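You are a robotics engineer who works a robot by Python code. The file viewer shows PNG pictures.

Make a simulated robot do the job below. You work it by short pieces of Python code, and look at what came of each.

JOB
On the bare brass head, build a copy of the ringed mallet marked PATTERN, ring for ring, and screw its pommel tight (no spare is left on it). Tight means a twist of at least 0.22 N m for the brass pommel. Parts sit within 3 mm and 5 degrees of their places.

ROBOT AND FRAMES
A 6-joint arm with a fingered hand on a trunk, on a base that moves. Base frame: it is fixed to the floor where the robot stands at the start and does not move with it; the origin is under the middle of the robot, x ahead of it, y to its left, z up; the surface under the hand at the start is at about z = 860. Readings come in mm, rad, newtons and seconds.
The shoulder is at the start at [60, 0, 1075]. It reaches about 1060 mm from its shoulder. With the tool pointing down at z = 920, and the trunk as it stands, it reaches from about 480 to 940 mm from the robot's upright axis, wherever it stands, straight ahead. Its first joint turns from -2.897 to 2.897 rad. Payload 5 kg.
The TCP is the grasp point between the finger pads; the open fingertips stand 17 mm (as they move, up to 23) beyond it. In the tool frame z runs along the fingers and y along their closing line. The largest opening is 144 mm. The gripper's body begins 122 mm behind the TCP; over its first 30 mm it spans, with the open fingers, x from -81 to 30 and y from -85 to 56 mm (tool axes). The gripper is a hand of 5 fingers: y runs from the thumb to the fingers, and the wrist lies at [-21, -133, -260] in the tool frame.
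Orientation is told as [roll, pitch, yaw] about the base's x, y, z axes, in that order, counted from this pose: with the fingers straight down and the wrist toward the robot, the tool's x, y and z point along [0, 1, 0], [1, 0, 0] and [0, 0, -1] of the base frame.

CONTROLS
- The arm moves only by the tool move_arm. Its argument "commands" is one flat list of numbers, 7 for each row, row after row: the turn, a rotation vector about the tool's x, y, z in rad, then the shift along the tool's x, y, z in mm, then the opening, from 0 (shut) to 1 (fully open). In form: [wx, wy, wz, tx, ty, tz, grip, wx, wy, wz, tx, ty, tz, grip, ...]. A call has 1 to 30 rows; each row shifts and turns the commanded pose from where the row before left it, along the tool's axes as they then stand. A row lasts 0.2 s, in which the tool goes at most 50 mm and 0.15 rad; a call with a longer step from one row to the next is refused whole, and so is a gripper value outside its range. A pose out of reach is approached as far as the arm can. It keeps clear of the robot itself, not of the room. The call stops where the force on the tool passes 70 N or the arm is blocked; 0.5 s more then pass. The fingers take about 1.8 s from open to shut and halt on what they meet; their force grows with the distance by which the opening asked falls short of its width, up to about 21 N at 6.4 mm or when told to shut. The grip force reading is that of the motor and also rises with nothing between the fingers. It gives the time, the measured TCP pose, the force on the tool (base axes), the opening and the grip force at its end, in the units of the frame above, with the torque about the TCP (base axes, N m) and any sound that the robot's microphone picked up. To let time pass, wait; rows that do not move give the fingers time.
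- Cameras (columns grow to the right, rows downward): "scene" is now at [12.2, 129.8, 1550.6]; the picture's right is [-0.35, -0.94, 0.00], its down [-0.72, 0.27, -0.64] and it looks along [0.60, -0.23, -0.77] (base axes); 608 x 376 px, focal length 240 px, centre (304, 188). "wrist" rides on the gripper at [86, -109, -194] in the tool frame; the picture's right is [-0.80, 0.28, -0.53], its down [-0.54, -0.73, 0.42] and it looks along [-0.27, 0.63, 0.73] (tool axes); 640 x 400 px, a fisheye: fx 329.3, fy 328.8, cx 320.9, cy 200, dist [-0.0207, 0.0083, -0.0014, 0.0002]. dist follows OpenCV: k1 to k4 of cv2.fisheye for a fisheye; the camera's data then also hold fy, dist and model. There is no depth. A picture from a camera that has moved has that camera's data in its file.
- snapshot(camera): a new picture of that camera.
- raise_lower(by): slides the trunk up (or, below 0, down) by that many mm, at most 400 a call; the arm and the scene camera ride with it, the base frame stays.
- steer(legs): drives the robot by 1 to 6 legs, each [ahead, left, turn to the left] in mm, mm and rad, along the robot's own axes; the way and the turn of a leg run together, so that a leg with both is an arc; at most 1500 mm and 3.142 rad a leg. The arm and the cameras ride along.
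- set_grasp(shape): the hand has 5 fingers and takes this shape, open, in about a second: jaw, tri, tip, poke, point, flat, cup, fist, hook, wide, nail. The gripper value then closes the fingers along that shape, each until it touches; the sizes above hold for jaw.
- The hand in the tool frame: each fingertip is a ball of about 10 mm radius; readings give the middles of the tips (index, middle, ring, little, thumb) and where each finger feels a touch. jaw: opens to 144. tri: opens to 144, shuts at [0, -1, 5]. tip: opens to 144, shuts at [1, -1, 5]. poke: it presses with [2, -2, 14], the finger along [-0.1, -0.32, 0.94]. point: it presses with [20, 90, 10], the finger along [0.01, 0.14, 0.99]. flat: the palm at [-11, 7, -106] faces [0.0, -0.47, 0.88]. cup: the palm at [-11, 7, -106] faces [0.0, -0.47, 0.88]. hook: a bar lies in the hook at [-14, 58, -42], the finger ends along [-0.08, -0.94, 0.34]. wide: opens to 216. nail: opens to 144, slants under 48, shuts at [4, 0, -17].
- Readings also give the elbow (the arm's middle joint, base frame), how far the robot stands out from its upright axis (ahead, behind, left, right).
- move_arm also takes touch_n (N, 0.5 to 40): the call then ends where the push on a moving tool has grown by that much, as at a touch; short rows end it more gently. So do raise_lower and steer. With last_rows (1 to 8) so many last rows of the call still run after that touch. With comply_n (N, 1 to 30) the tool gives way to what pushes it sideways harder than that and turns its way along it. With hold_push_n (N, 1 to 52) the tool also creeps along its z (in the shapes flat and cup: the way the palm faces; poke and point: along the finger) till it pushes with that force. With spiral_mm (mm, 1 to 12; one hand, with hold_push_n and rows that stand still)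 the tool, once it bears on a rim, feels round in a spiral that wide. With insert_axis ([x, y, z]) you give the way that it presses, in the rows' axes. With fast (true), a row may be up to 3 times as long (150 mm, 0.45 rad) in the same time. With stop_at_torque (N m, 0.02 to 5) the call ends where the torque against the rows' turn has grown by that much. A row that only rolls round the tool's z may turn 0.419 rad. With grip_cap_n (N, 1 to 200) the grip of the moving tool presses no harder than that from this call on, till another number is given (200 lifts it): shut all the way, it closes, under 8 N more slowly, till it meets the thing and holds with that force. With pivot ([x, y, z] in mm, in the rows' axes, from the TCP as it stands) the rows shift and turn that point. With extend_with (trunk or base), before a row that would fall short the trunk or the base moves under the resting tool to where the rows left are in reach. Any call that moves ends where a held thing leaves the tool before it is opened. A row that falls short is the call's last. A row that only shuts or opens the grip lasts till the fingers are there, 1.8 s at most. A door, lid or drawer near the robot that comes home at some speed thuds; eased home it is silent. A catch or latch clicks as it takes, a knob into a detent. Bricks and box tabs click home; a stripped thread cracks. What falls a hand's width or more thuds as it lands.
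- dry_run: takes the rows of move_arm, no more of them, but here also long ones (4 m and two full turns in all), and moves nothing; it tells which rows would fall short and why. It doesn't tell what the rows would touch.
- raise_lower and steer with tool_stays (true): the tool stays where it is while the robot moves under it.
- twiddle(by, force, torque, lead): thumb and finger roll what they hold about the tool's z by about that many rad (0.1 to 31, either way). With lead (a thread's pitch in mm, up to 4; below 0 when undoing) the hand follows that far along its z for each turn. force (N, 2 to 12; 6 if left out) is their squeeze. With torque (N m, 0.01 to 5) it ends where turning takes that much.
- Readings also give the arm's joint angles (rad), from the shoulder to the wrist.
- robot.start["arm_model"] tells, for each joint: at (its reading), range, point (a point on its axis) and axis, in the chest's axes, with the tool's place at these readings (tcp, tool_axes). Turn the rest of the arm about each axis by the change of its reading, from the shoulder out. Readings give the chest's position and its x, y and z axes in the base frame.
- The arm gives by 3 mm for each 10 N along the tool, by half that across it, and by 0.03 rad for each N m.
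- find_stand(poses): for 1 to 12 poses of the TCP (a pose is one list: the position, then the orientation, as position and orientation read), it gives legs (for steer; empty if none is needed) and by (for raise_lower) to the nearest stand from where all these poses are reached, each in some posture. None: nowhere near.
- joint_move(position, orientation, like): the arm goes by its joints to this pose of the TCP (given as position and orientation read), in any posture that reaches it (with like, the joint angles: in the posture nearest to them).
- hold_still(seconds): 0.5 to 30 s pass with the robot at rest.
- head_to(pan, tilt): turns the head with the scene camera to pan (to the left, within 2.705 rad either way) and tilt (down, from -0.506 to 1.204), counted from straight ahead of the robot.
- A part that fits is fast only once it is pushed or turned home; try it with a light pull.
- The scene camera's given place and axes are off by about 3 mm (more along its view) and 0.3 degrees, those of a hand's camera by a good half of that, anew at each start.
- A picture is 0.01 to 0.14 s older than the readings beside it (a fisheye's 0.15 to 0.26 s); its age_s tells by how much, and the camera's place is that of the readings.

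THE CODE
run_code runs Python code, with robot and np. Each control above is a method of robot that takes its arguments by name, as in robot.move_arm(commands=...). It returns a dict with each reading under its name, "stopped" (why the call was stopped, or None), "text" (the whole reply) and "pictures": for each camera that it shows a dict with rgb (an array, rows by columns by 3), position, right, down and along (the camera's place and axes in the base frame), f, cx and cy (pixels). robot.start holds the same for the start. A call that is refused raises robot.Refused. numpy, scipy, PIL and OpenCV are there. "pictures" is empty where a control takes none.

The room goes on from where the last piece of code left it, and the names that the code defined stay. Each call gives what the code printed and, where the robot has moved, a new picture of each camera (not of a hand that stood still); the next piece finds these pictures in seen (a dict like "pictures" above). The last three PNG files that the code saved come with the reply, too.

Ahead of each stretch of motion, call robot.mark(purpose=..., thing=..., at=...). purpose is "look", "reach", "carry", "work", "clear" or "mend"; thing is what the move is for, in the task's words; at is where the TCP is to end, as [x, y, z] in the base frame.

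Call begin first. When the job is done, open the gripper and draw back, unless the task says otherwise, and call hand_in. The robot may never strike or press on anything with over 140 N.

Request:
begin()

```text
The code runs in /workdir/runs/start0.
t: 0.0
position: [468.6, 223.5, 1146.1]
orientation: [0.001, 0.0, 0.0]
force: [0.8, 0.3, -0.7]
torque: [0.01, -0.01, 0.0]
gripper_width: 143.6
gripper_force: 0.0
shape: jaw
fingertips: [[9.4, 80.2, 4.4], [-16.3, 82.0, 6.2], [-39.6, 83.4, -0.1], [-60.7, 79.9, -26.1], [-0.8, -83.4, 3.6]]
joint angles: [-0.63, -0.311, 0.0, 2.018, -0.752, 1.1, 0.511]
elbow: [2.7, -44.3, 1423.4]
trunk travel left (down, up): [-484.0, 106.0]
robot x, y, heading: [3.2, -0.6, 0.004]
stands out: [577.0, 319.0, 329.0, 319.0]
chest position: [0.4, -0.4, 1075.0]
chest axes: [[1.0, 0.0, -0.0003], [0.0, 1.0, -0.0008], [0.0003, 0.0008, 1.0]]
head pan, tilt: [-0.363, 0.876]
at 0 s; pictures: scene, wrist
```

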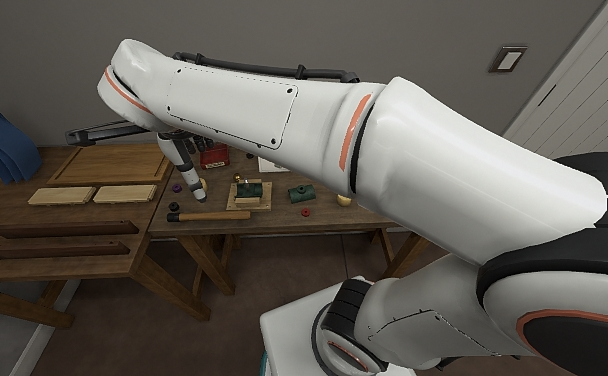

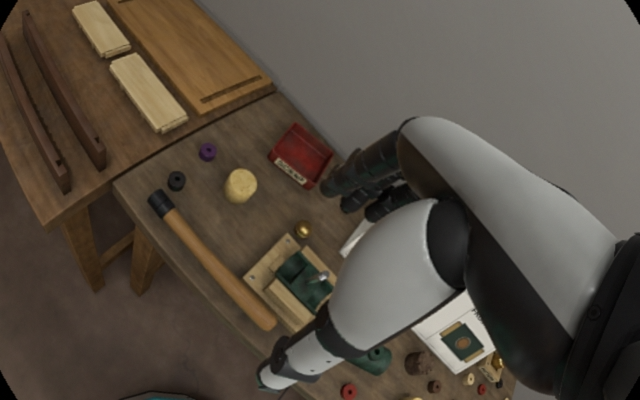

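```python
from PIL import Image
import cv2
s=robot.start
print(s.keys())
for k,v in s['pictures'].items():
    print(k,{a:(b if a!='rgb' else b.shape) for a,b in v.items()})
print(s['arm_model'])
def save(img,name,box=None,z=3):
    im=Image.fromarray(img)
    if box: im=im.crop(box)
    im=im.resize((int(im.width*z),int(im.height*z)),Image.LANCZOS); im.save(name)
save(s['pictures']['scene']['rgb'],'a.png',(130,120,430,260),5)
save(s['pictures']['wrist']['rgb'],'b.png',(120,100,560,400),3.5)
```

```text
dict_keys(['stopped', 'text', 't', 'position', 'orientation', 'force', 'torque', 'gripper_width', 'gripper_force', 'shape', 'fingertips', 'joint angles', 'elbow', 'trunk travel left (down, up)', 'robot x, y, heading', 'stands out', 'chest position', 'chest axes', 'head pan, tilt', 'pictures', 'arm_model'])
scene {'position': array([  12.2,  129.8, 1550.6]), 'right': array([-3.543e-01, -9.351e-01,  8.000e-04]), 'down': array([-0.7185,  0.2717, -0.6403]), 'along': array([ 0.5985, -0.2275, -0.7681]), 'f': 240.1, 'cx': 304.0, 'cy': 188.0, 'age_s': 0.053, 'rgb': (376, 608, 3)}
wrist {'position': array([ 361.1,  310.2, 1340.8]), 'right': array([ 0.2842, -0.7949,  0.536 ]), 'down': array([-0.7251, -0.544 , -0.4224]), 'along': array([ 0.6274, -0.2686, -0.7309]), 'f': 329.3, 'cx': 320.9, 'cy': 200.0, 'fy': 328.8, 'dist': array([-0.0207,  0.0083, -0.0014,  0.0002]), 'model': 'fisheye', 'age_s': 0.232, 'rgb': (400, 640, 3)}
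{'at': [-0.63076, -0.30997, 0.0, 2.0169, -0.75206, 1.10008, 0.51103], 'range': [[-2.86234, 2.86234], [-1.46608, 2.05949], [0.0, 0.0], [0.03491, 2.56563], [-2.86234, 2.86234], [-2.86234, 2.86234], [-3.00197, 3.00197]], 'point': [[59.8, -0.7, -171.4], [59.7, -0.8, 0.3], [33.6, -20.0, 101.3], [2.6, -42.8, 349.0], [111.9, 37.1, 370.1], [335.1, 200.1, 332.4], [377.3, 200.2, 276.4]], 'axis': [[0.0003, 0.0008, -1.0], [-0.5898, 0.8075, 0.0005], [0.0, 0.0, 0.0], [-0.5898, 0.8075, 0.0005], [0.8001, 0.5845, -0.1352], [-0.0376, 0.7561, -0.6534], [0.6018, 0.0012, -0.7986]], 'slides': [False, False, False, False, False, False, False], 'tcp': [468.5, 221.8, 72.2], 'tool_axes': [[-0.0004, 1.0, 0.0013], [1.0, 0.0004, 0.0], [0.0, 0.0013, -1.0]]}
at 0 s; pictures: a.png, b.png
```

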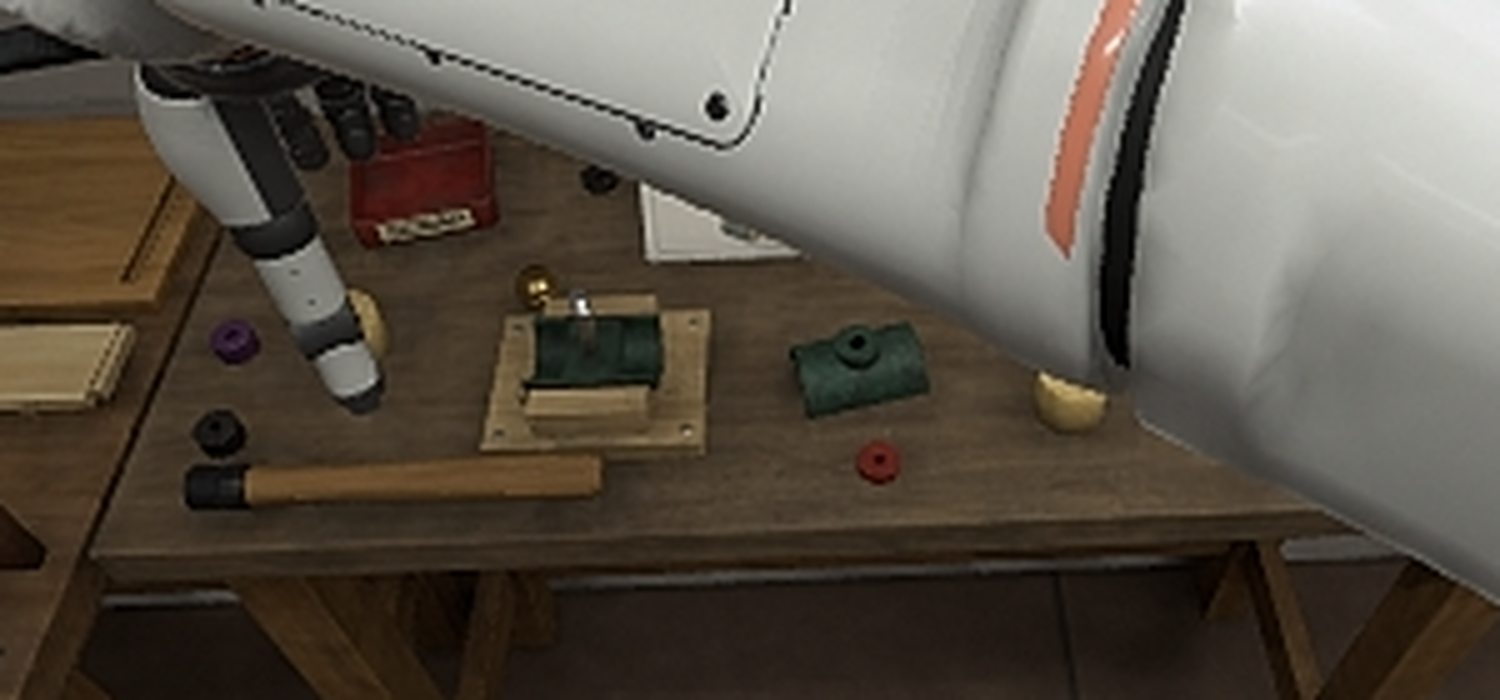

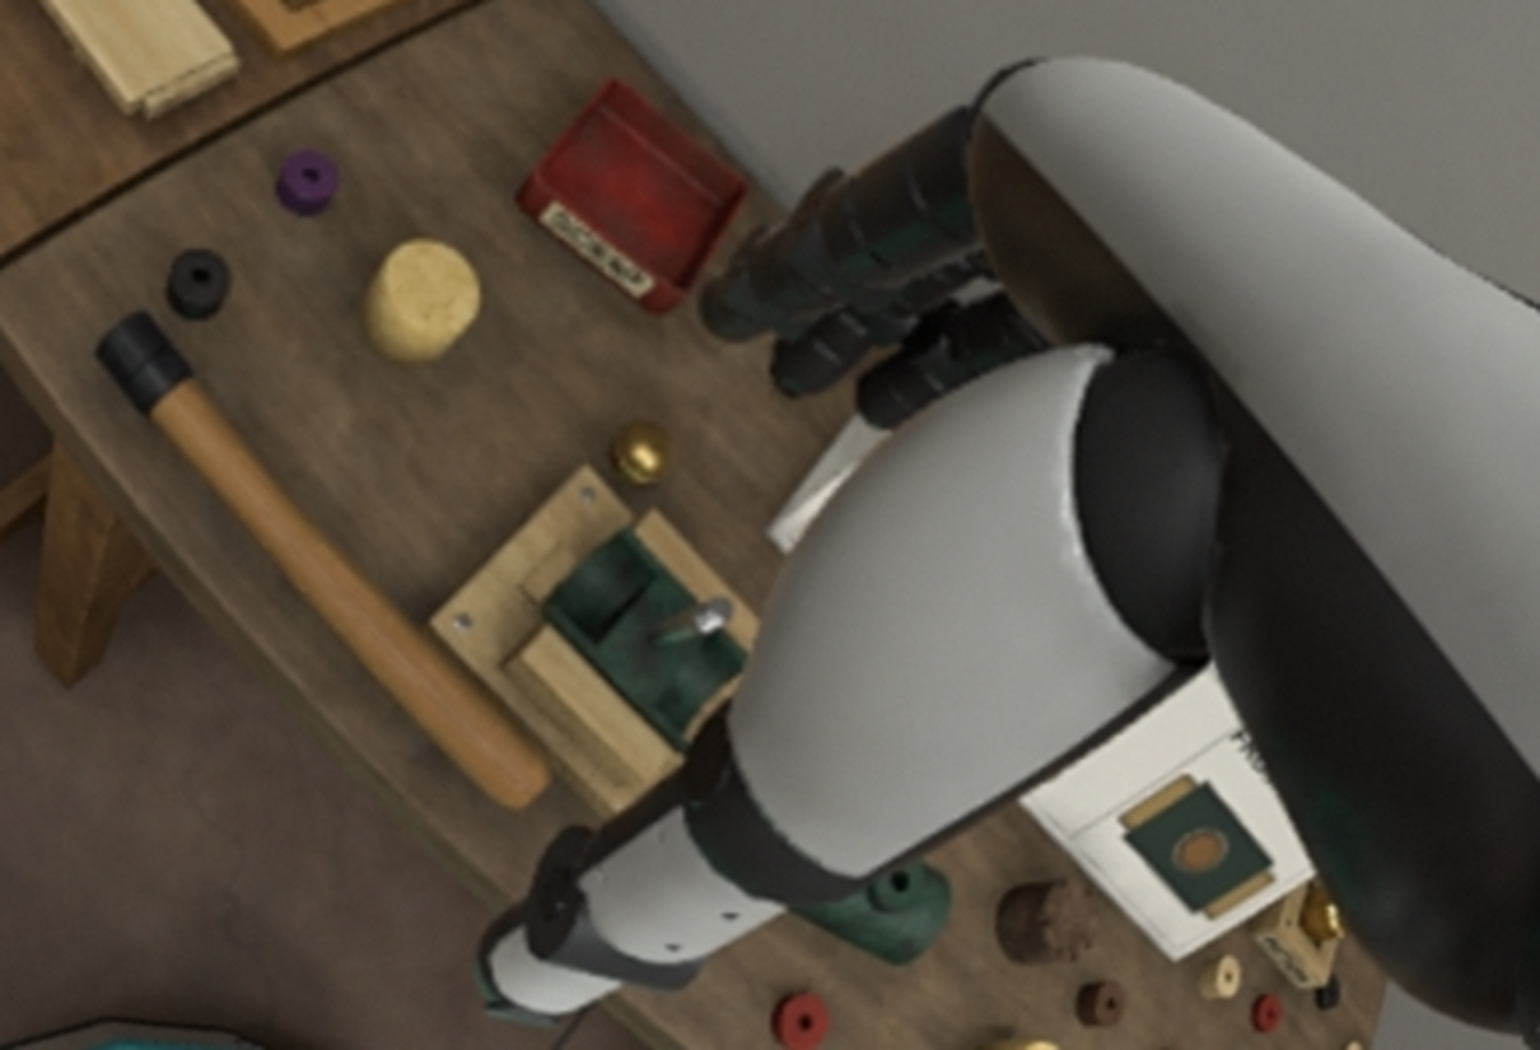

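```python
from scipy.spatial.transform import Rotation as Rot
def ray(c,u,v):
    if c.get('model')=='fisheye':
        K=np.array([[c['f'],0,c['cx']],[0,c['fy'],c['cy']],[0,0,1.]])
        x=(u-c['cx'])/c['f']; y=(v-c['cy'])/c['fy']; td=np.hypot(x,y); th=td
        k=c['dist']
        for _ in range(20): th=td/(1+k[0]*th**2+k[1]*th**4+k[2]*th**6+k[3]*th**8)
        d=np.array([x/td*np.sin(th),y/td*np.sin(th),np.cos(th)]) if td>1e-9 else np.array([0,0,1.])
    else:
        d=np.array([(u-c['cx'])/c['f'],(v-c['cy'])/c['f'],1.])
    d=d[0]*np.array(c['right'])+d[1]*np.array(c['down'])+d[2]*np.array(c['along'])
    return d/np.linalg.norm(d)
def onz(c,u,v,z=860):
    d=ray(c,u,v); p=np.array(c['position']); return p+d*(z-p[2])/d[2]
def proj(c,P):
    P=np.atleast_2d(np.array(P,float))-np.array(c['position'])
    X=P@np.array(c['right']);Y=P@np.array(c['down']);Z=P@np.array(c['along'])
    if c.get('model')=='fisheye':
        r=np.hypot(X,Y)+1e-12; th=np.arctan2(r,Z);k=c['dist']
        td=th*(1+k[0]*th**2+k[1]*th**4+k[2]*th**6+k[3]*th**8)
        return np.stack([c['cx']+c['f']*td*X/r,c['cy']+c['fy']*td*Y/r],-1)
    return np.stack([c['cx']+c['f']*X/Z,c['cy']+c['f']*Y/Z],-1)
def tri(obs):
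    A=np.zeros((3,3));b=np.zeros(3)
    for c,u,v in obs:
        d=ray(c,u,v);M=np.eye(3)-np.outer(d,d);A+=M;b+=M@np.array(c['position'])
    P=np.linalg.solve(A,b)
    return P,[np.round(proj(c,P)[0]-[u,v],1) for c,u,v in obs]
S0=s['pictures']['scene'];W0=s['pictures']['wrist']
np.set_printoptions(precision=1,suppress=True)
sc=lambda x,y:(S0,130+x/5-.5,120+y/5-.5)
wc=lambda x,y:(W0,120+x/3.5-.5,100+y/3.5-.5)
for n,a,b in [('purple',(234,334),(311,174)),('black',(218,425),(200,275)),('pommel',(536,286),(641,452)),('rodtop',(580,300),(715,613)),('green2',(857,342),(900,881)),('red',(880,459),(806,1021)),('screw',(496,433),(461,622)),('screw',(518,327),(588,493))]:
    print(n,*tri([sc(*a),wc(*b)]))
for n,a in [('table corner',(100,555)),('table front r',(1300,510)),('paper',(648,260)),('blk',(598,178)),('yel',(1070,400))]:
    print(n,onz(*sc(*a)))
for n,a in [('brown big',(1050,920)),('brown',(1103,1000)),('cream',(1226,975)),('red',(1268,1012)),('box',(1300,940)),('blk',(1330,990)),('paper',(1172,958)),('edge',(1385,1000))]:
    print(n,onz(*wc(*a),870))
```

```text
purple [712.6 367.4 874.3] [array([-0.1,  0.2]), array([ 0.5, -0.1])]
black [627.3 380.1 876.6] [array([-0.2,  0.2]), array([ 0.5, -0. ])]
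pommel [683.5 150.1 872.5] [array([-0. ,  0.1]), array([ 0.3, -0.2])]
rodtop [577.  122.7 957. ] [array([-0. ,  0.2]), array([ 0.4, -0.2])]
green2 [527.6 -54.3 894.6] [array([0., 0.]), array([ 0., -0.])]
red [447.  -41.3 865.9] [array([ 0.1, -0.1]), array([-0.3,  0.1])]
screw [548.8 200.6 881.8] [array([-0. ,  0.1]), array([ 0.2, -0.1])]
screw [641.5 169.8 879. ] [array([-0.,  0.]), array([ 0.1, -0.1])]
table corner [559.8 460.5 860. ]
table front r [ 312.  -291.2  860. ]
paper [693.2  61.8 860. ]
blk [801.7  78.1 860. ]
yel [ 449.6 -188.7  860. ]
brown big [ 551.1 -196.   870. ]
brown [ 514.4 -258.9  870. ]
cream [ 561.8 -393.7  870. ]
red [ 546.  -458.7  870. ]
box [ 612.4 -495.6  870. ]
blk [ 582.  -554.8  870. ]
paper [ 558.7 -324.6  870. ]
edge [ 592.5 -663.4  870. ]
at 0 s; pictures: none, as the robot has not moved
```

```python
R0=np.array([[0,1,0],[1,0,0],[0,0,-1.]]).T
def Rof(o): return Rot.from_euler('xyz',o).as_matrix()@R0
def oof(R): return Rot.from_matrix(R@R0.T).as_euler('xyz')
last=dict(s); grip=1.0
def upd(r,show=True):
    global last
    last=r
    if show: print({k:r.get(k) for k in ['stopped','t','position','orientation','force','torque','gripper_width','gripper_force']})
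    return r
def rows_to(ways,p0=None,Ra=None,g0=None,step=45,rstep=0.13):
    # ways: list of (pos,R,grip[,step])
    p=np.array(last['position'] if p0 is None else p0,float); R=Rof(last['orientation']) if Ra is None else Ra
    g=grip if g0 is None else g0
    out=[]
    for w in ways:
        q=np.array(w[0],float);Q=R if w[1] is None else w[1];h=g if w[2] is None else w[2]
        st=w[3] if len(w)>3 else step
        rv=Rot.from_matrix(R.T@Q).as_rotvec()
        n=max(1,int(np.ceil(np.linalg.norm(q-p)/st)),int(np.ceil(np.linalg.norm(rv)/rstep)))
        Rc=R.copy()
        for i in range(n):
            out.append(list(rv/n)+list(Rc.T@((q-p)/n))+[float(g+(h-g)*(i+1)/n)])
            Rc=Rc@Rot.from_rotvec(rv/n).as_matrix()
        p,R,g=q,Q,h
    return out
def flat(rows): return [float(x) for r in rows for x in r]
def go(ways,step=45,rstep=0.13,show=True,**kw):
    global grip
    rows=rows_to(ways,step=step,rstep=rstep)
    for i in range(0,len(rows),30):
        r=robot.move_arm(commands=flat(rows[i:i+30]),**kw); upd(r,show)
        grip=rows[min(i+29,len(rows)-1)][6]
        if r['stopped']: break
    return r
tgt=[400,-330,1146]
print(robot.dry_run(commands=flat(rows_to([(tgt,Rof([0,0,-0.6]),1)])))['text'])
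robot.mark(purpose='look',thing='pattern mallet and rings',at=tgt)
r=go([(tgt,Rof([0,0,-0.6]),1)])
print(r['text'])
```

```text
would fall short: row 10, 11, 12, 13 (row 10: the arm would meet the robot's body; short by 43.0 mm and 0.052 rad; another posture of the arm reaches the last pose; with extend_with the robot looks for a place from which the rows are in reach)
fingertips at the last pose, as now bent (base frame): [[473.0, -369.0, 1141.0], [459.0, -390.0, 1140.0], [447.0, -410.0, 1146.0], [432.0, -426.0, 1172.0], [332.0, -284.0, 1143.0]]
{'stopped': None, 't': 2.5, 'position': [420.8, -159.1, 1146.3], 'orientation': [0.004, -0.003, -0.413], 'force': [-0.5, -0.1, 0.7], 'torque': [0.01, 0.0, -0.01], 'gripper_width': 143.6, 'gripper_force': 0.0}
t: 2.5
position: [420.8, -159.1, 1146.3]
orientation: [0.004, -0.003, -0.413]
force: [-0.5, -0.1, 0.7]
torque: [0.01, 0.0, -0.01]
gripper_width: 143.6
gripper_force: 0.0
shape: jaw
fingertips: [[9.4, 80.2, 4.4], [-16.3, 82.0, 6.2], [-39.6, 83.4, -0.1], [-60.8, 80.6, -26.9], [-0.8, -83.4, 3.6]]
joint angles: [0.503, -0.546, 0.0, 2.192, -0.187, 0.993, -0.387]
elbow: [-71.6, 73.2, 1397.5]
out of reach, approached as far as the arm can: row 10 (row 10: the arm would meet the robot's body; short by 43.0 mm and 0.052 rad)
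joints allow a turn about the tool's z of: [2.618, 0.0]
trunk travel left (down, up): [-484.0, 106.0]
robot x, y, heading: [3.2, -0.6, 0.004]
stands out: [518.0, 319.0, 319.0, 319.0]
chest position: [-0.7, -0.6, 1074.0]
chest axes: [[1.0, 0.0, 0.0], [0.0, 1.0, -0.0002], [0.0, 0.0002, 1.0]]
head pan, tilt: [-0.363, 0.876]
at 2 s; pictures: scene, wrist
```

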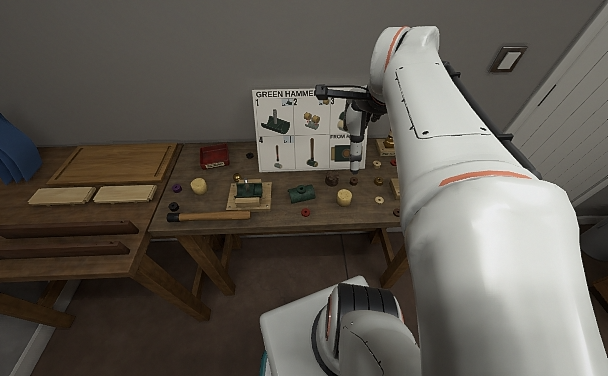

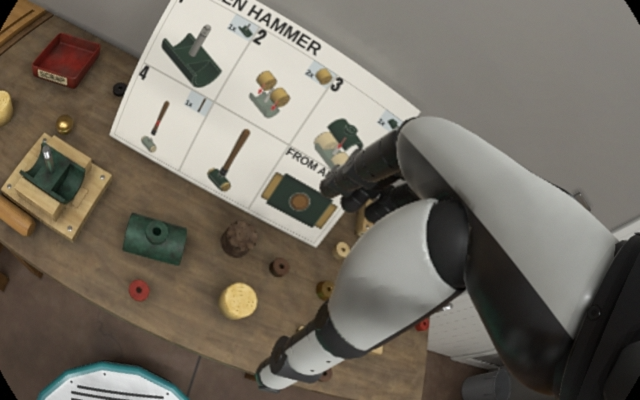

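```python
S1=seen['scene'];W1=seen['wrist']
save(S1['rgb'],'a.png',(290,110,430,250),9)
save(W1['rgb'],'b.png',(200,180,480,400),5)
for u,v in [(388,143),(377,163),(379,181),(380,199),(397,212),(395,187),(354,181),(332,180),(344,197),(259,170),(368,166),(403,226)]:
    print(u,v,onz(S1,u,v,865))
print(tri([(S1,259,171),(W1,111,136)]), tri([(S1,367,166),(W1,317,246)]))
print(onz(W1,428,350),onz(W1,423,399))
```

```text
388 143 [ 656.6 -511.5  865. ]
377 163 [ 564.9 -398.8  865. ]
379 181 [ 477.5 -353.4  865. ]
380 199 [ 401.9 -310.2  865. ]
397 212 [ 332.9 -334.3  865. ]
395 187 [ 430.5 -393.1  865. ]
354 181 [ 511.2 -264.3  865. ]
332 180 [ 545.6 -188.1  865. ]
344 197 [ 455.7 -193.7  865. ]
259 170 [696.4  60.1 865. ]
368 166 [ 562.8 -355.7  865. ]
403 226 [ 279.1 -320.4  865. ]
(array([700.3,  57.6, 850.8]), [array([0.9, 0.7]), array([-0.9, -2.3])]) (array([ 562.2, -346.9,  866.4]), [array([-0.8,  0.4]), array([1.8, 0.1])])
[ 352.3 -617.   860. ] [ 245.4 -584.5  860. ]
at 2 s; pictures: a.png, b.png
```

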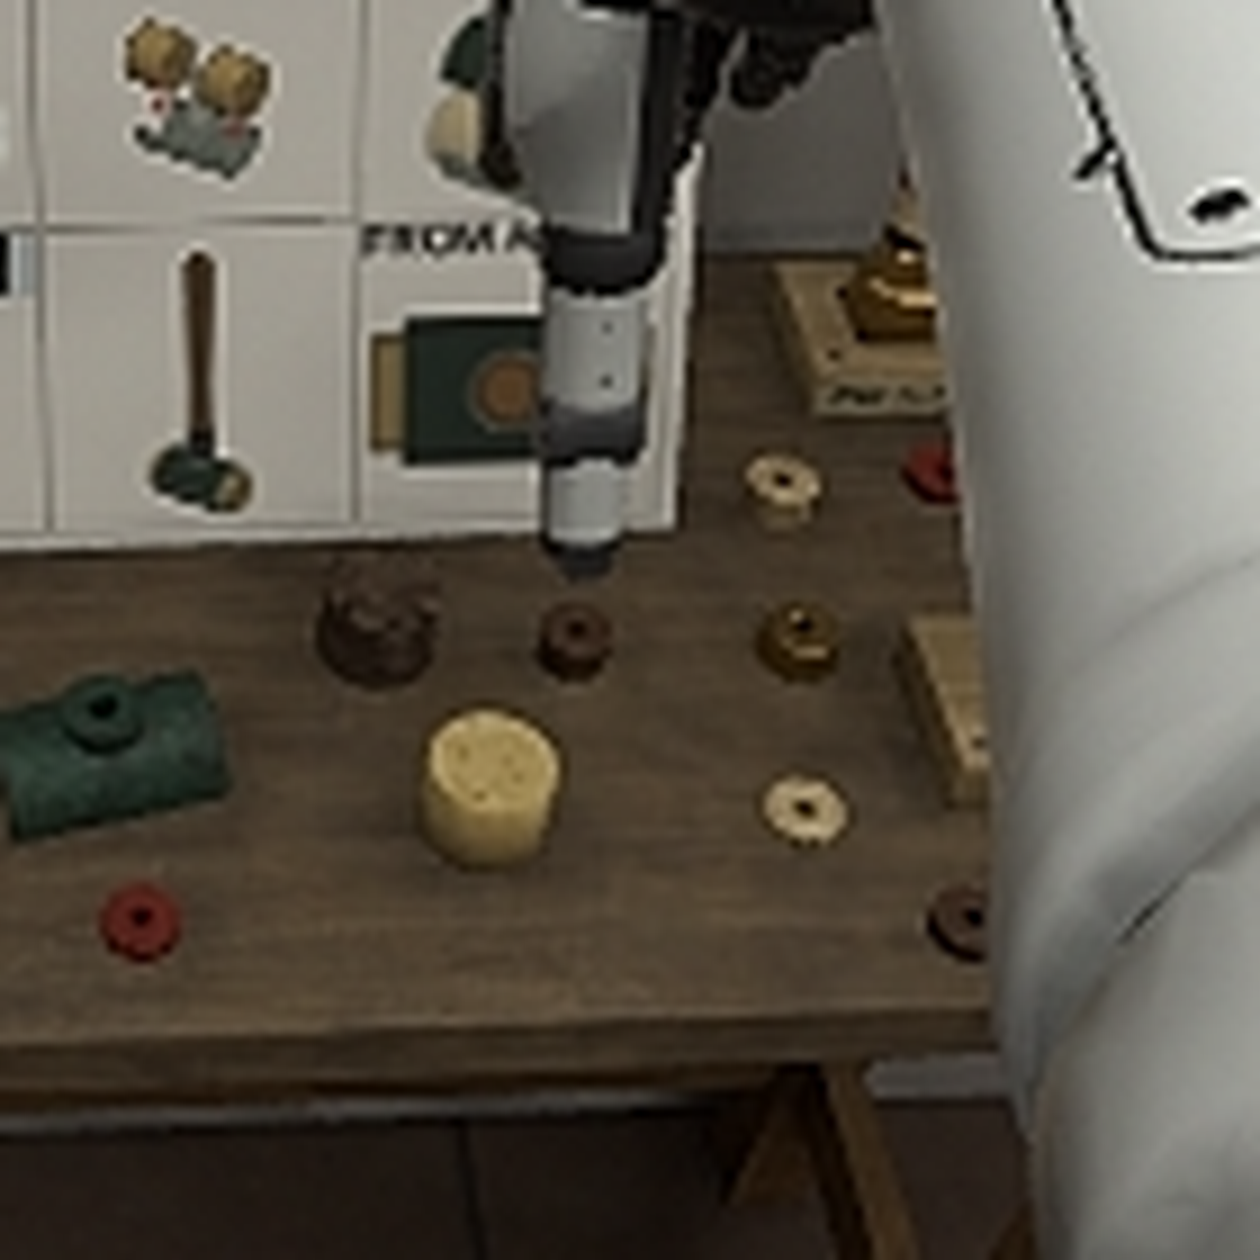

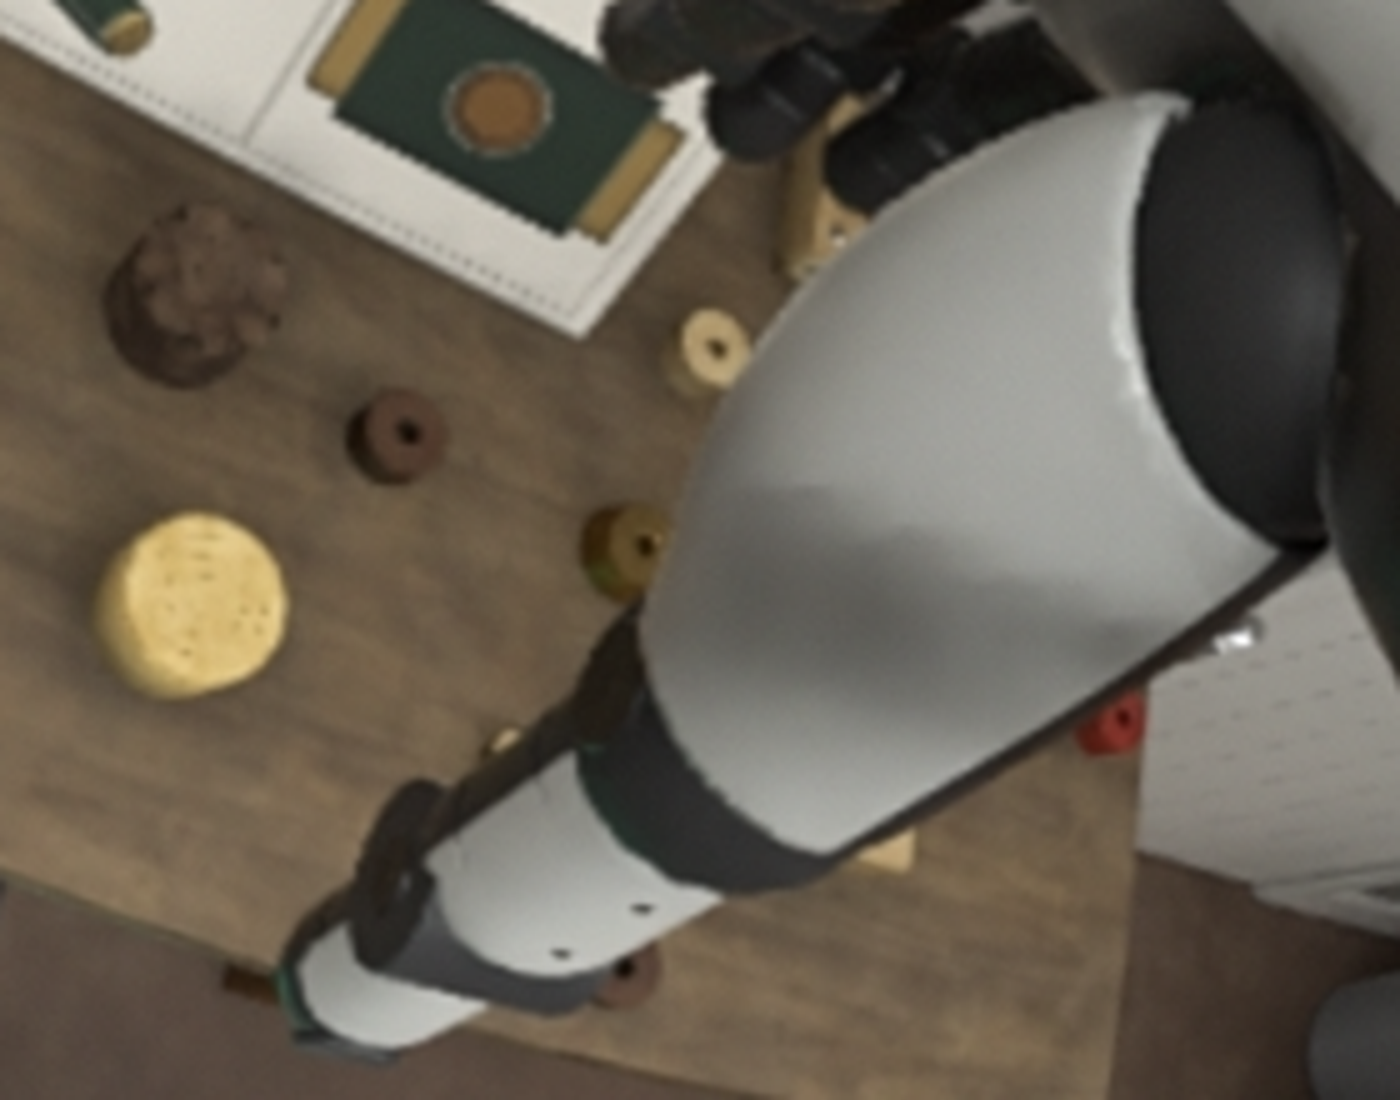

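```python
def Rz(a): return Rot.from_euler('z',a).as_matrix()
def emu(p,yaw,bx,by,bh,pitch=0):
    x,y,h=last['robot x, y, heading']
    q=Rz(h-bh)@(np.array(p,float)-[bx,by,0])+[x,y,0]
    return q,Rof([0,pitch,yaw+h-bh])
def dry(ways):
    rows=rows_to(ways,step=400,rstep=1.0)
    return robot.dry_run(commands=flat(rows))['text'].split('\n')[0]
for bh in (-0.35,-0.55):
  for n,p in [('purple',(712,367,875)),('blk',(801,78,875)),('pommel',(683,150,875)),('red',(447,-41,872)),('brown',(333,-334,872)),('blk2',(582,-555,875)),('head',(400,-460,930)),('headtop',(400,-460,1080))]:
    yaw=np.arctan2(p[1]-14,p[0]+69)
    q,Q=emu(p,yaw,-69,14,bh)
    print(bh,n,dry([([560,-100,1146],None,1),([q[0],q[1],1100],Q,1),(q,Q,1)]))
print(onz(W1,480,385,300),onz(W1,480,385,0),onz(W1,430,350,0),onz(W1,470,362,0))
for z in (950,1000,1050,1100): print(onz(W1,447,307,z))
```

```text
-0.35 purple every row is in reach
-0.35 blk every row is in reach
-0.35 pommel every row is in reach
-0.35 red every row is in reach
-0.35 brown every row is in reach
-0.35 blk2 every row is in reach
-0.35 head every row is in reach
-0.35 headtop every row is in reach
-0.55 purple every row is in reach
-0.55 blk every row is in reach
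-0.55 pommel every row is in reach
-0.55 red every row is in reach
-0.55 brown every row is in reach
-0.55 blk2 every row is in reach
-0.55 head every row is in reach
-0.55 headtop every row is in reach
[   80.5 -1727.9   300. ] [    1.1 -2215.7     0. ] [  343.9 -1675.4     0. ] [  198.4 -2112.9     0. ]
[ 432.3 -584.9  950. ]
[ 422.5 -514.7 1000. ]
[ 412.7 -444.4 1050. ]
[ 402.9 -374.2 1100. ]
at 2 s; pictures: scene, wrist
```

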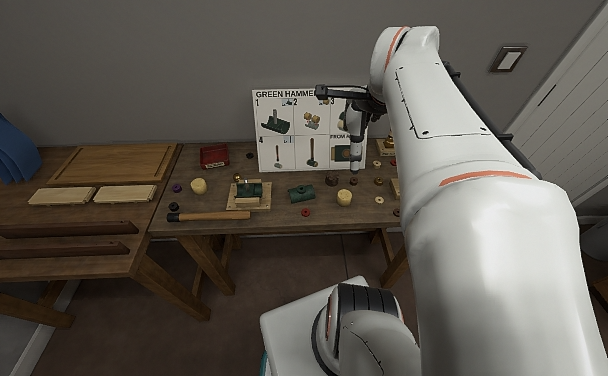

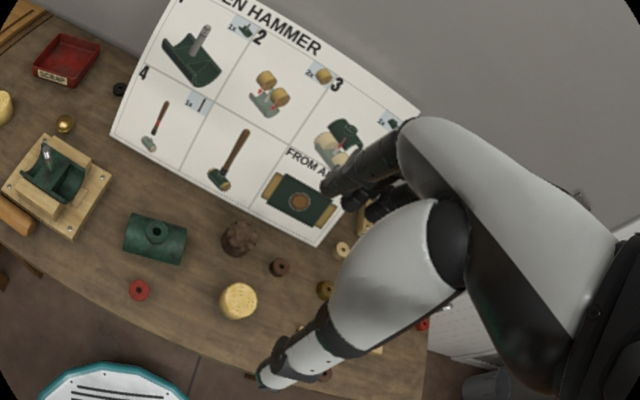

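```python
robot.mark(purpose='look',thing='PATTERN mallet and bare brass head',at=[207,-341,1146])
r=upd(robot.steer(legs=[[-75,0,-0.55]]))
print(r['text'])
```

```text
{'stopped': None, 't': 4.5, 'position': [201.8, -336.8, 1145.5], 'orientation': [0.005, -0.003, -0.968], 'force': [0.9, 0.2, 0.9], 'torque': [0.01, 0.01, -0.01], 'gripper_width': 143.6, 'gripper_force': 0.0}
t: 4.5
position: [201.8, -336.8, 1145.5]
orientation: [0.005, -0.003, -0.968]
force: [0.9, 0.2, 0.9]
torque: [0.01, 0.01, -0.01]
gripper_width: 143.6
gripper_force: 0.0
shape: jaw
fingertips: [[9.4, 80.2, 4.4], [-16.3, 82.0, 6.2], [-39.6, 83.4, -0.1], [-60.8, 80.6, -26.9], [-0.8, -83.4, 3.6]]
joint angles: [0.501, -0.546, 0.0, 2.192, -0.188, 0.993, -0.384]
elbow: [-91.8, 121.4, 1395.7]
trunk travel left (down, up): [-484.0, 106.0]
robot x, y, heading: [-70.1, 18.1, -0.556]
stands out: [519.0, 319.0, 319.0, 319.0]
chest position: [-71.2, 21.6, 1075.0]
chest axes: [[0.8492, -0.5281, -0.0001], [0.5281, 0.8492, -0.0002], [0.0002, 0.0002, 1.0]]
head pan, tilt: [-0.363, 0.876]
at 4 s; pictures: scene, wrist
```

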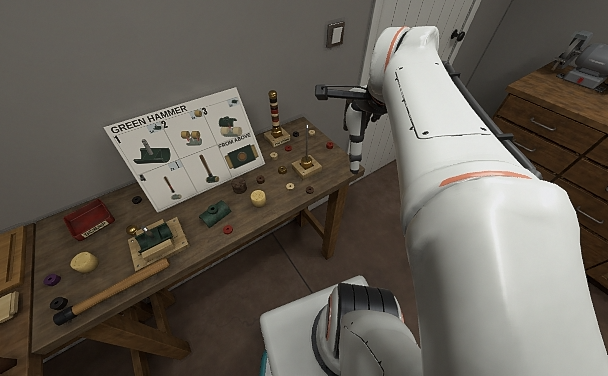

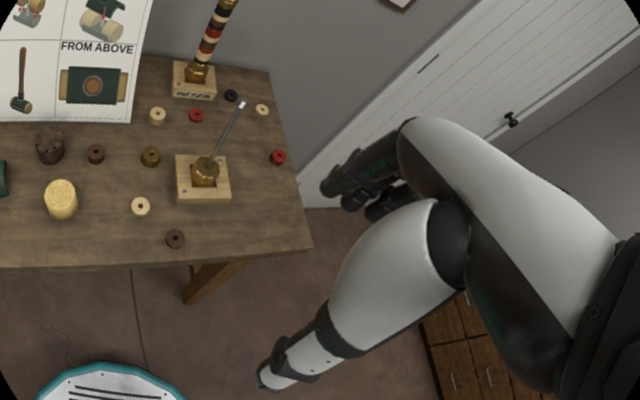

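```python
S2=seen['scene'];W2=seen['wrist']
save(S2['rgb'],'a.png',(240,80,350,210),10)
save(W2['rgb'],'b.png',(130,0,300,260),5.5)
save(W2['rgb'],'c.png',(165,0,265,105),12)
```

```text
at 4 s; pictures: a.png, b.png, c.png
```

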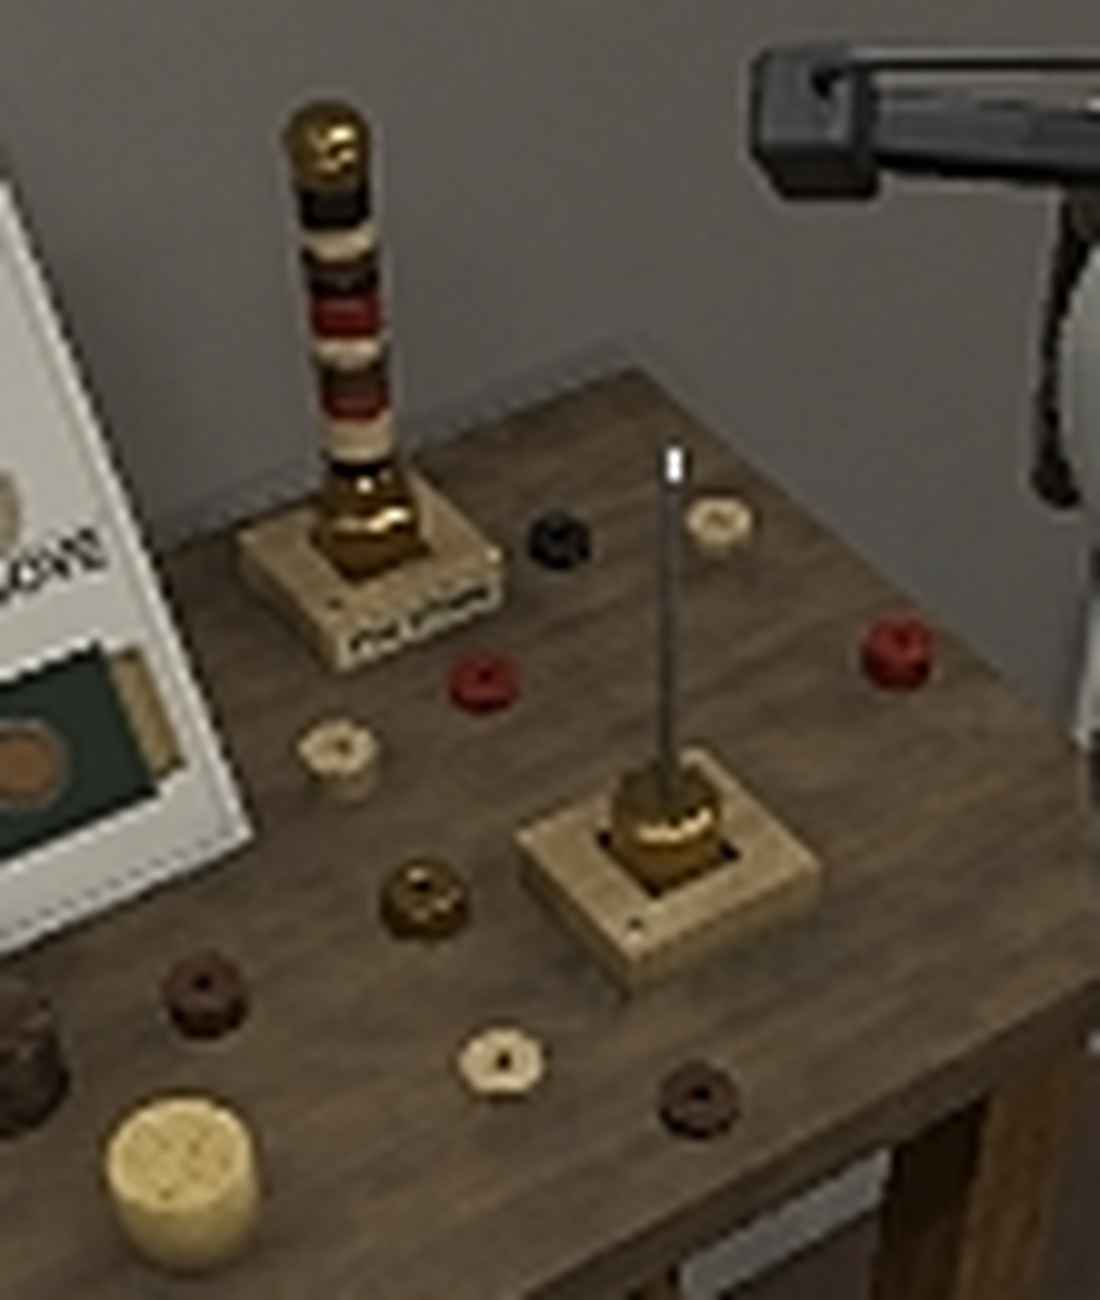

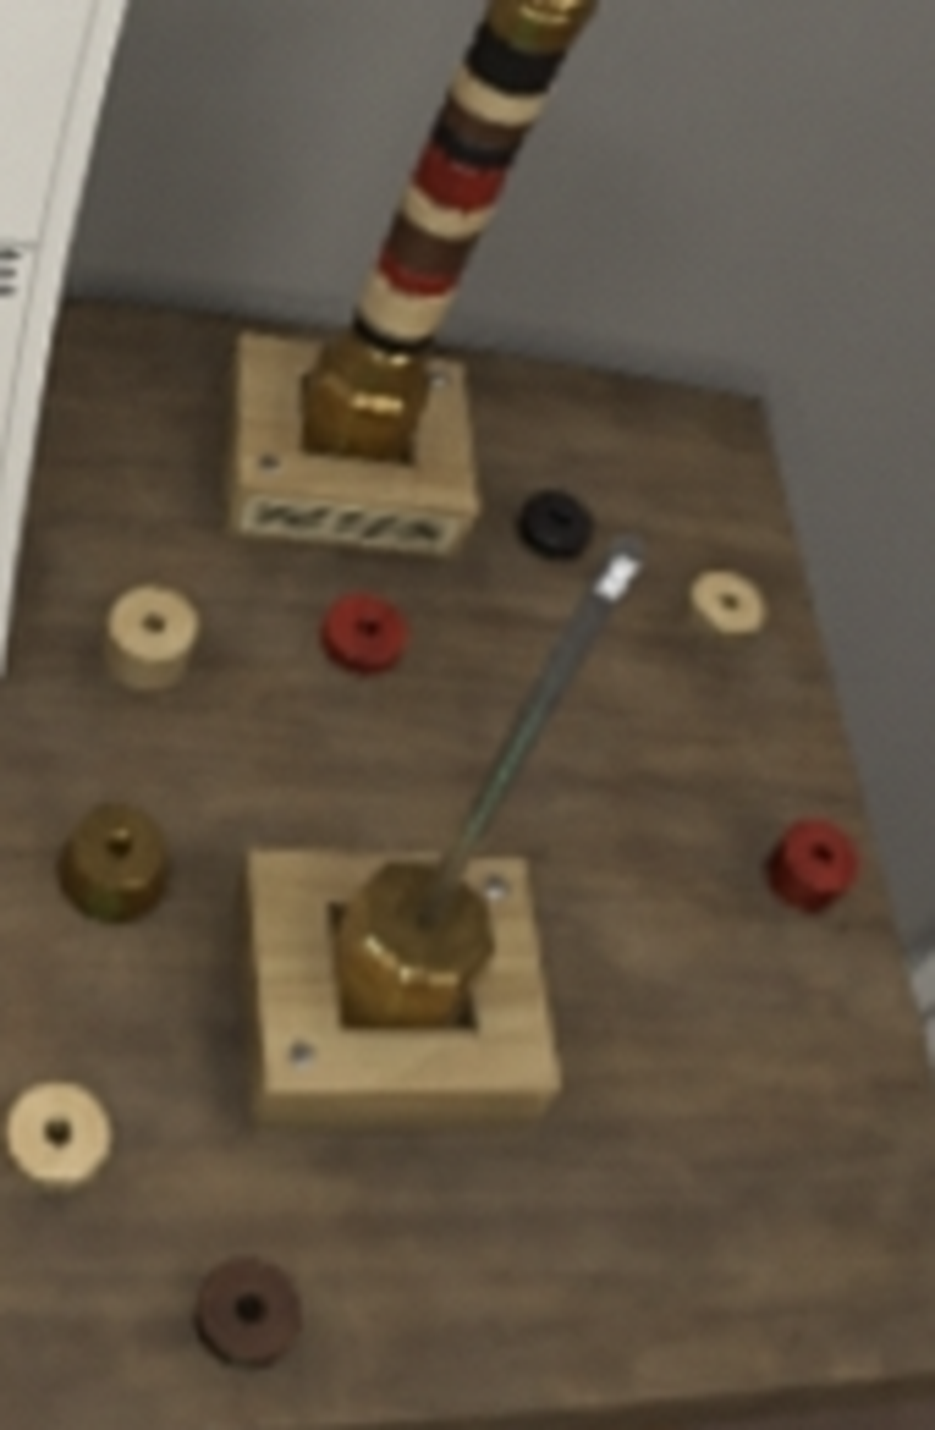

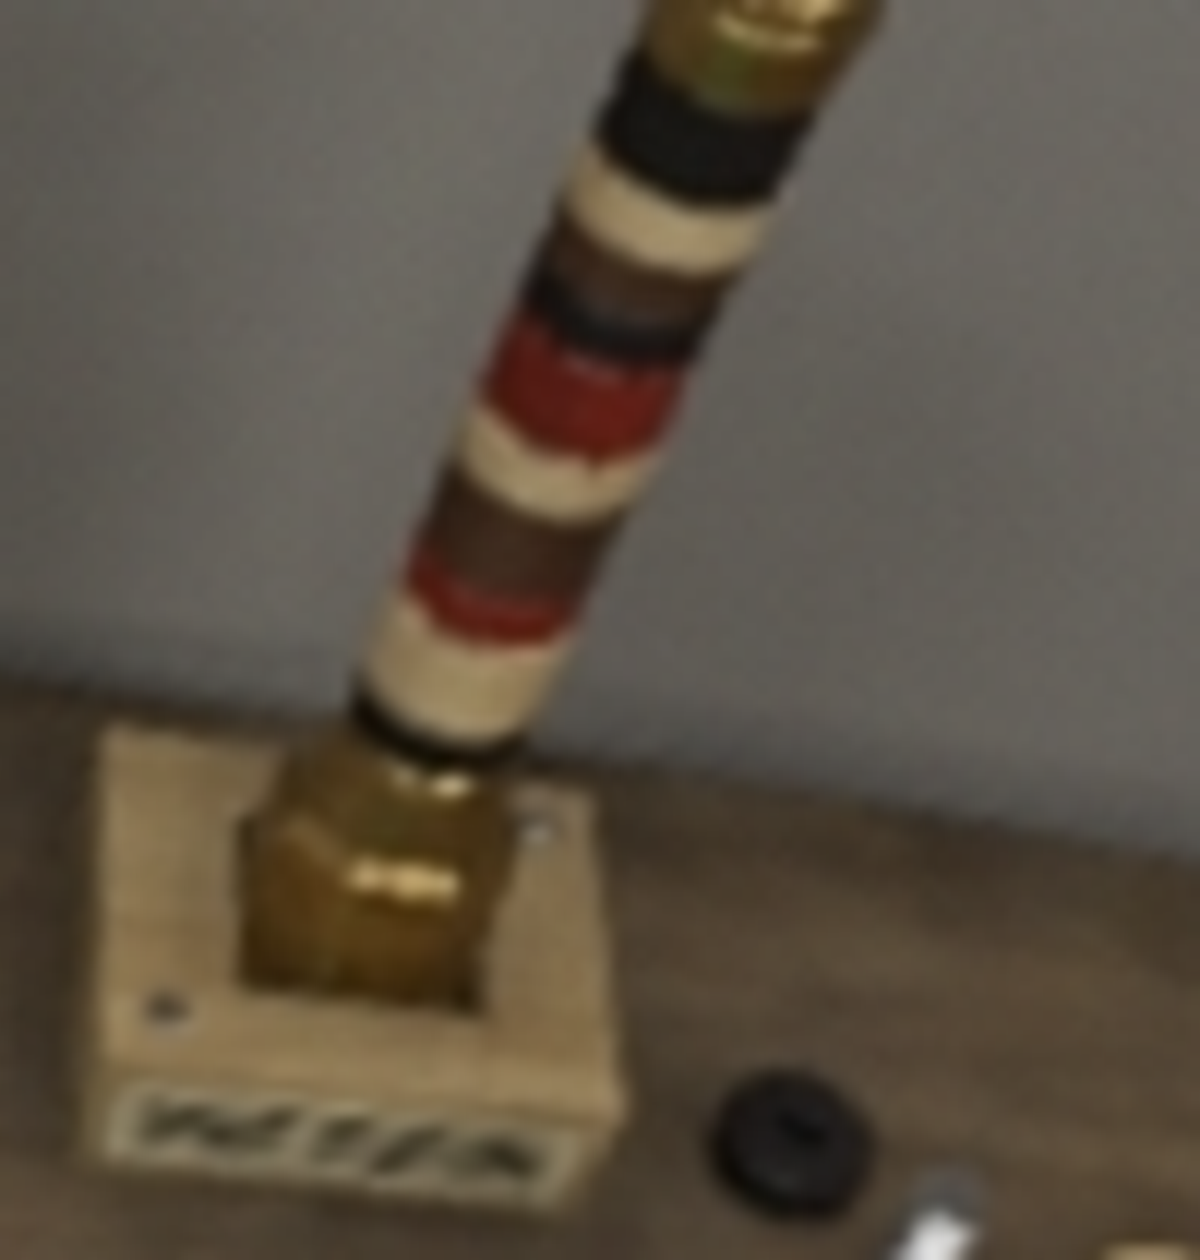

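```python
s2=lambda x,y:(S2,240+x/10-.5,80+y/10-.5)
w2=lambda x,y:(W2,130+x/5.5-.5,y/5.5-.5)
s1=lambda x,y:(S1,290+x/9-.5,110+y/9-.5)
w1=lambda x,y:(W1,200+x/5-.5,180+y/5-.5)
T={}
for n,o in dict(
 creamT=[s2(338,745),w2(154,624),s1(783,480),w1(716,348),wc(1227,975)],
 redt=[s2(486,675),w2(368,627),wc(1270,1012)],
 blkt=[s2(560,535),w2(560,516)],
 creamt2=[s2(720,518),w2(730,601)],
 redT=[s2(900,640),w2(822,851),w1(1122,718)],
 brass=[s2(422,885),w2(119,846),s1(800,625),w1(645,545)],
 creamt1=[s2(503,1060),w2(58,1132),s1(804,806)],
 brownt=[s2(700,1094),w2(249,1308),s1(972,916),w1(625,968)],
 brownT=[s2(205,984),s1(575,629),w1(408,431),wc(1108,1001)],
 rodtop=[s2(674,445),w2(627,548),w1(1252,630)],
 rodbase=[s2(667,795),w2(428,915)],
 screw=[s2(636,923),w2(301,1052)],
 pscrew=[s2(335,603),w2(268,462)],
 ).items():
    P,e=tri(o);T[n]=P;print(n,P,e)
for z in (900,920,940): print(onz(*w2(372,385),z),onz(*s2(367,500),z))
for k in ('position','right','down','along'): print(k,W2[k],S2[k])
```

```text
creamT [ 560.6 -392.4  873.1] [array([0.1, 0.5]), array([ 0.6, -1. ]), array([ 0.2, -0.2]), array([-1.4, -0.1]), array([0.4, 0.2])]
redt [ 548.  -470.4  864.9] [array([-0.2,  0.4]), array([ 0.6, -0.7]), array([0. , 0.2])]
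blkt [ 573.7 -555.6  877.7] [array([-0.,  0.]), array([ 0., -0.])]
creamt2 [ 517.1 -600.2  886.3] [array([-0.,  0.]), array([ 0., -0.])]
redT [ 411.1 -585.8  880.8] [array([-0.1, -0.3]), array([ 0.6, -0.3]), array([-0.9,  0.5])]
brass [ 480.3 -352.4  875. ] [array([0., 0.]), array([-0.1, -0.9]), array([ 0.6, -0.2]), array([-1.5,  0.3])]
creamt1 [ 399.9 -304.   870.1] [array([-0.1,  0.2]), array([-0.3, -0.4]), array([ 0.3, -0. ])]
brownt [ 333.3 -336.8  869.3] [array([-0.1, -0.1]), array([ 0.5, -0.2]), array([ 0.4, -0.3]), array([-1.6,  0.4])]
brownT [ 515.3 -265.4  869.7] [array([0. , 0.1]), array([ 0.5, -0. ]), array([-1.4, -0.6]), array([ 0.3, -0. ])]
rodtop [ 409.2 -417.6 1073.5] [array([-0.3,  0.1]), array([ 1. , -0.6]), array([-0.4,  0.6])]
rodbase [ 409.  -416.9  916. ] [array([-0.,  0.]), array([0., 0.])]
screw [ 390.1 -373.2  893.5] [array([0., 0.]), array([-0.1, -0.1])]
pscrew [ 603.8 -442.2  895.7] [array([0.2, 0.3]), array([-0.1, -0.7])]
[ 629.4 -491.   900. ] [ 638.4 -500.7  900. ]
[ 610.3 -477.6  920. ] [ 619.  -481.5  920. ]
[ 591.3 -464.3  940. ] [ 599.6 -462.4  940. ]
position [ 210.2 -197.4 1340.2] [   6.9  123.5 1550.7]
right [-0.5 -0.7  0.5] [-0.8 -0.6  0. ]
down [-0.9  0.3 -0.4] [-0.5  0.6 -0.6]
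along [ 0.1 -0.7 -0.7] [ 0.4 -0.5 -0.8]
at 4 s; pictures: none, as the robot has not moved
```

```python
T.update(redB=np.array([447,-41.3,866]),purple=np.array([712.6,367.4,874]),blkT=np.array([627.3,380.1,876]),blkB=np.array([801.7,78,868]),pommel=np.array([683.5,150.1,872]))
from PIL import ImageDraw
def crop(c,P,half=25,size=200):
    # perspective-rectified crop, world z up, half in mm
    C=np.array(c['position']);P=np.array(P,float);d=P-C;L=np.linalg.norm(d);d/=L
    rt=np.cross(d,[0,0,1.]);rt/=np.linalg.norm(rt);dn=np.cross(d,rt)
    if np.isscalar(half): half=(half,half)
    if np.isscalar(size): size=(size,int(size*half[1]/half[0]))
    gx=(np.arange(size[0])+.5)/size[0]*2*half[0]-half[0];gy=(np.arange(size[1])+.5)/size[1]*2*half[1]-half[1]
    X,Y=np.meshgrid(gx,gy);Q=P+X[...,None]*rt+Y[...,None]*dn
    uv=proj(c,Q.reshape(-1,3)).reshape(size[1],size[0],2).astype(np.float32)
    return cv2.remap(c['rgb'],uv[...,0],uv[...,1],cv2.INTER_CUBIC)
def gam(im,g=0.7): return (255*(im/255.)**g).astype(np.uint8)
names=['creamT','redt','blkt','creamt2','redT','brass','creamt1','brownt','brownT','redB','purple','blkT','blkB','pommel']
def sheet(names,cams,name,half=28,size=200):
    im=np.vstack([np.hstack([gam(crop(c,[T[n][0],T[n][1],866],half,size)) for n in names]) for c in cams])
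    im=Image.fromarray(im);d=ImageDraw.Draw(im)
    for i,n in enumerate(names): d.text((i*size+4,4),n,fill=(255,255,0))
    im.save(name)
sheet(names[:7],[W0,W1,W2,S2],'a.png');sheet(names[7:],[W0,W1,W2,S0,S2],'b.png')
print('board TR',tri([(S2,236,88),(W1,421,114)]))
print('board TL',tri([(S2,103,126),(S1,252,89)]))
print('pattern top',tri([s2(328,145),(W2,229,-8)]))
Image.fromarray(gam(crop(W2,[615,-481,1000],(40,110),480))).save('c.png')
```

```text
board TR (array([ 679.2, -368.2, 1134.3]), [array([-0.1, -0.2]), array([-0.3,  0.5])])
board TL (array([ 831. ,   13. , 1126.5]), [array([-0. ,  0.4]), array([ 0.1, -0.3])])
pattern top (array([ 601.4, -464.6, 1099.4]), [array([ 0. , -1.1]), array([-1.6,  1.8])])
at 4 s; pictures: a.png, b.png, c.png
```

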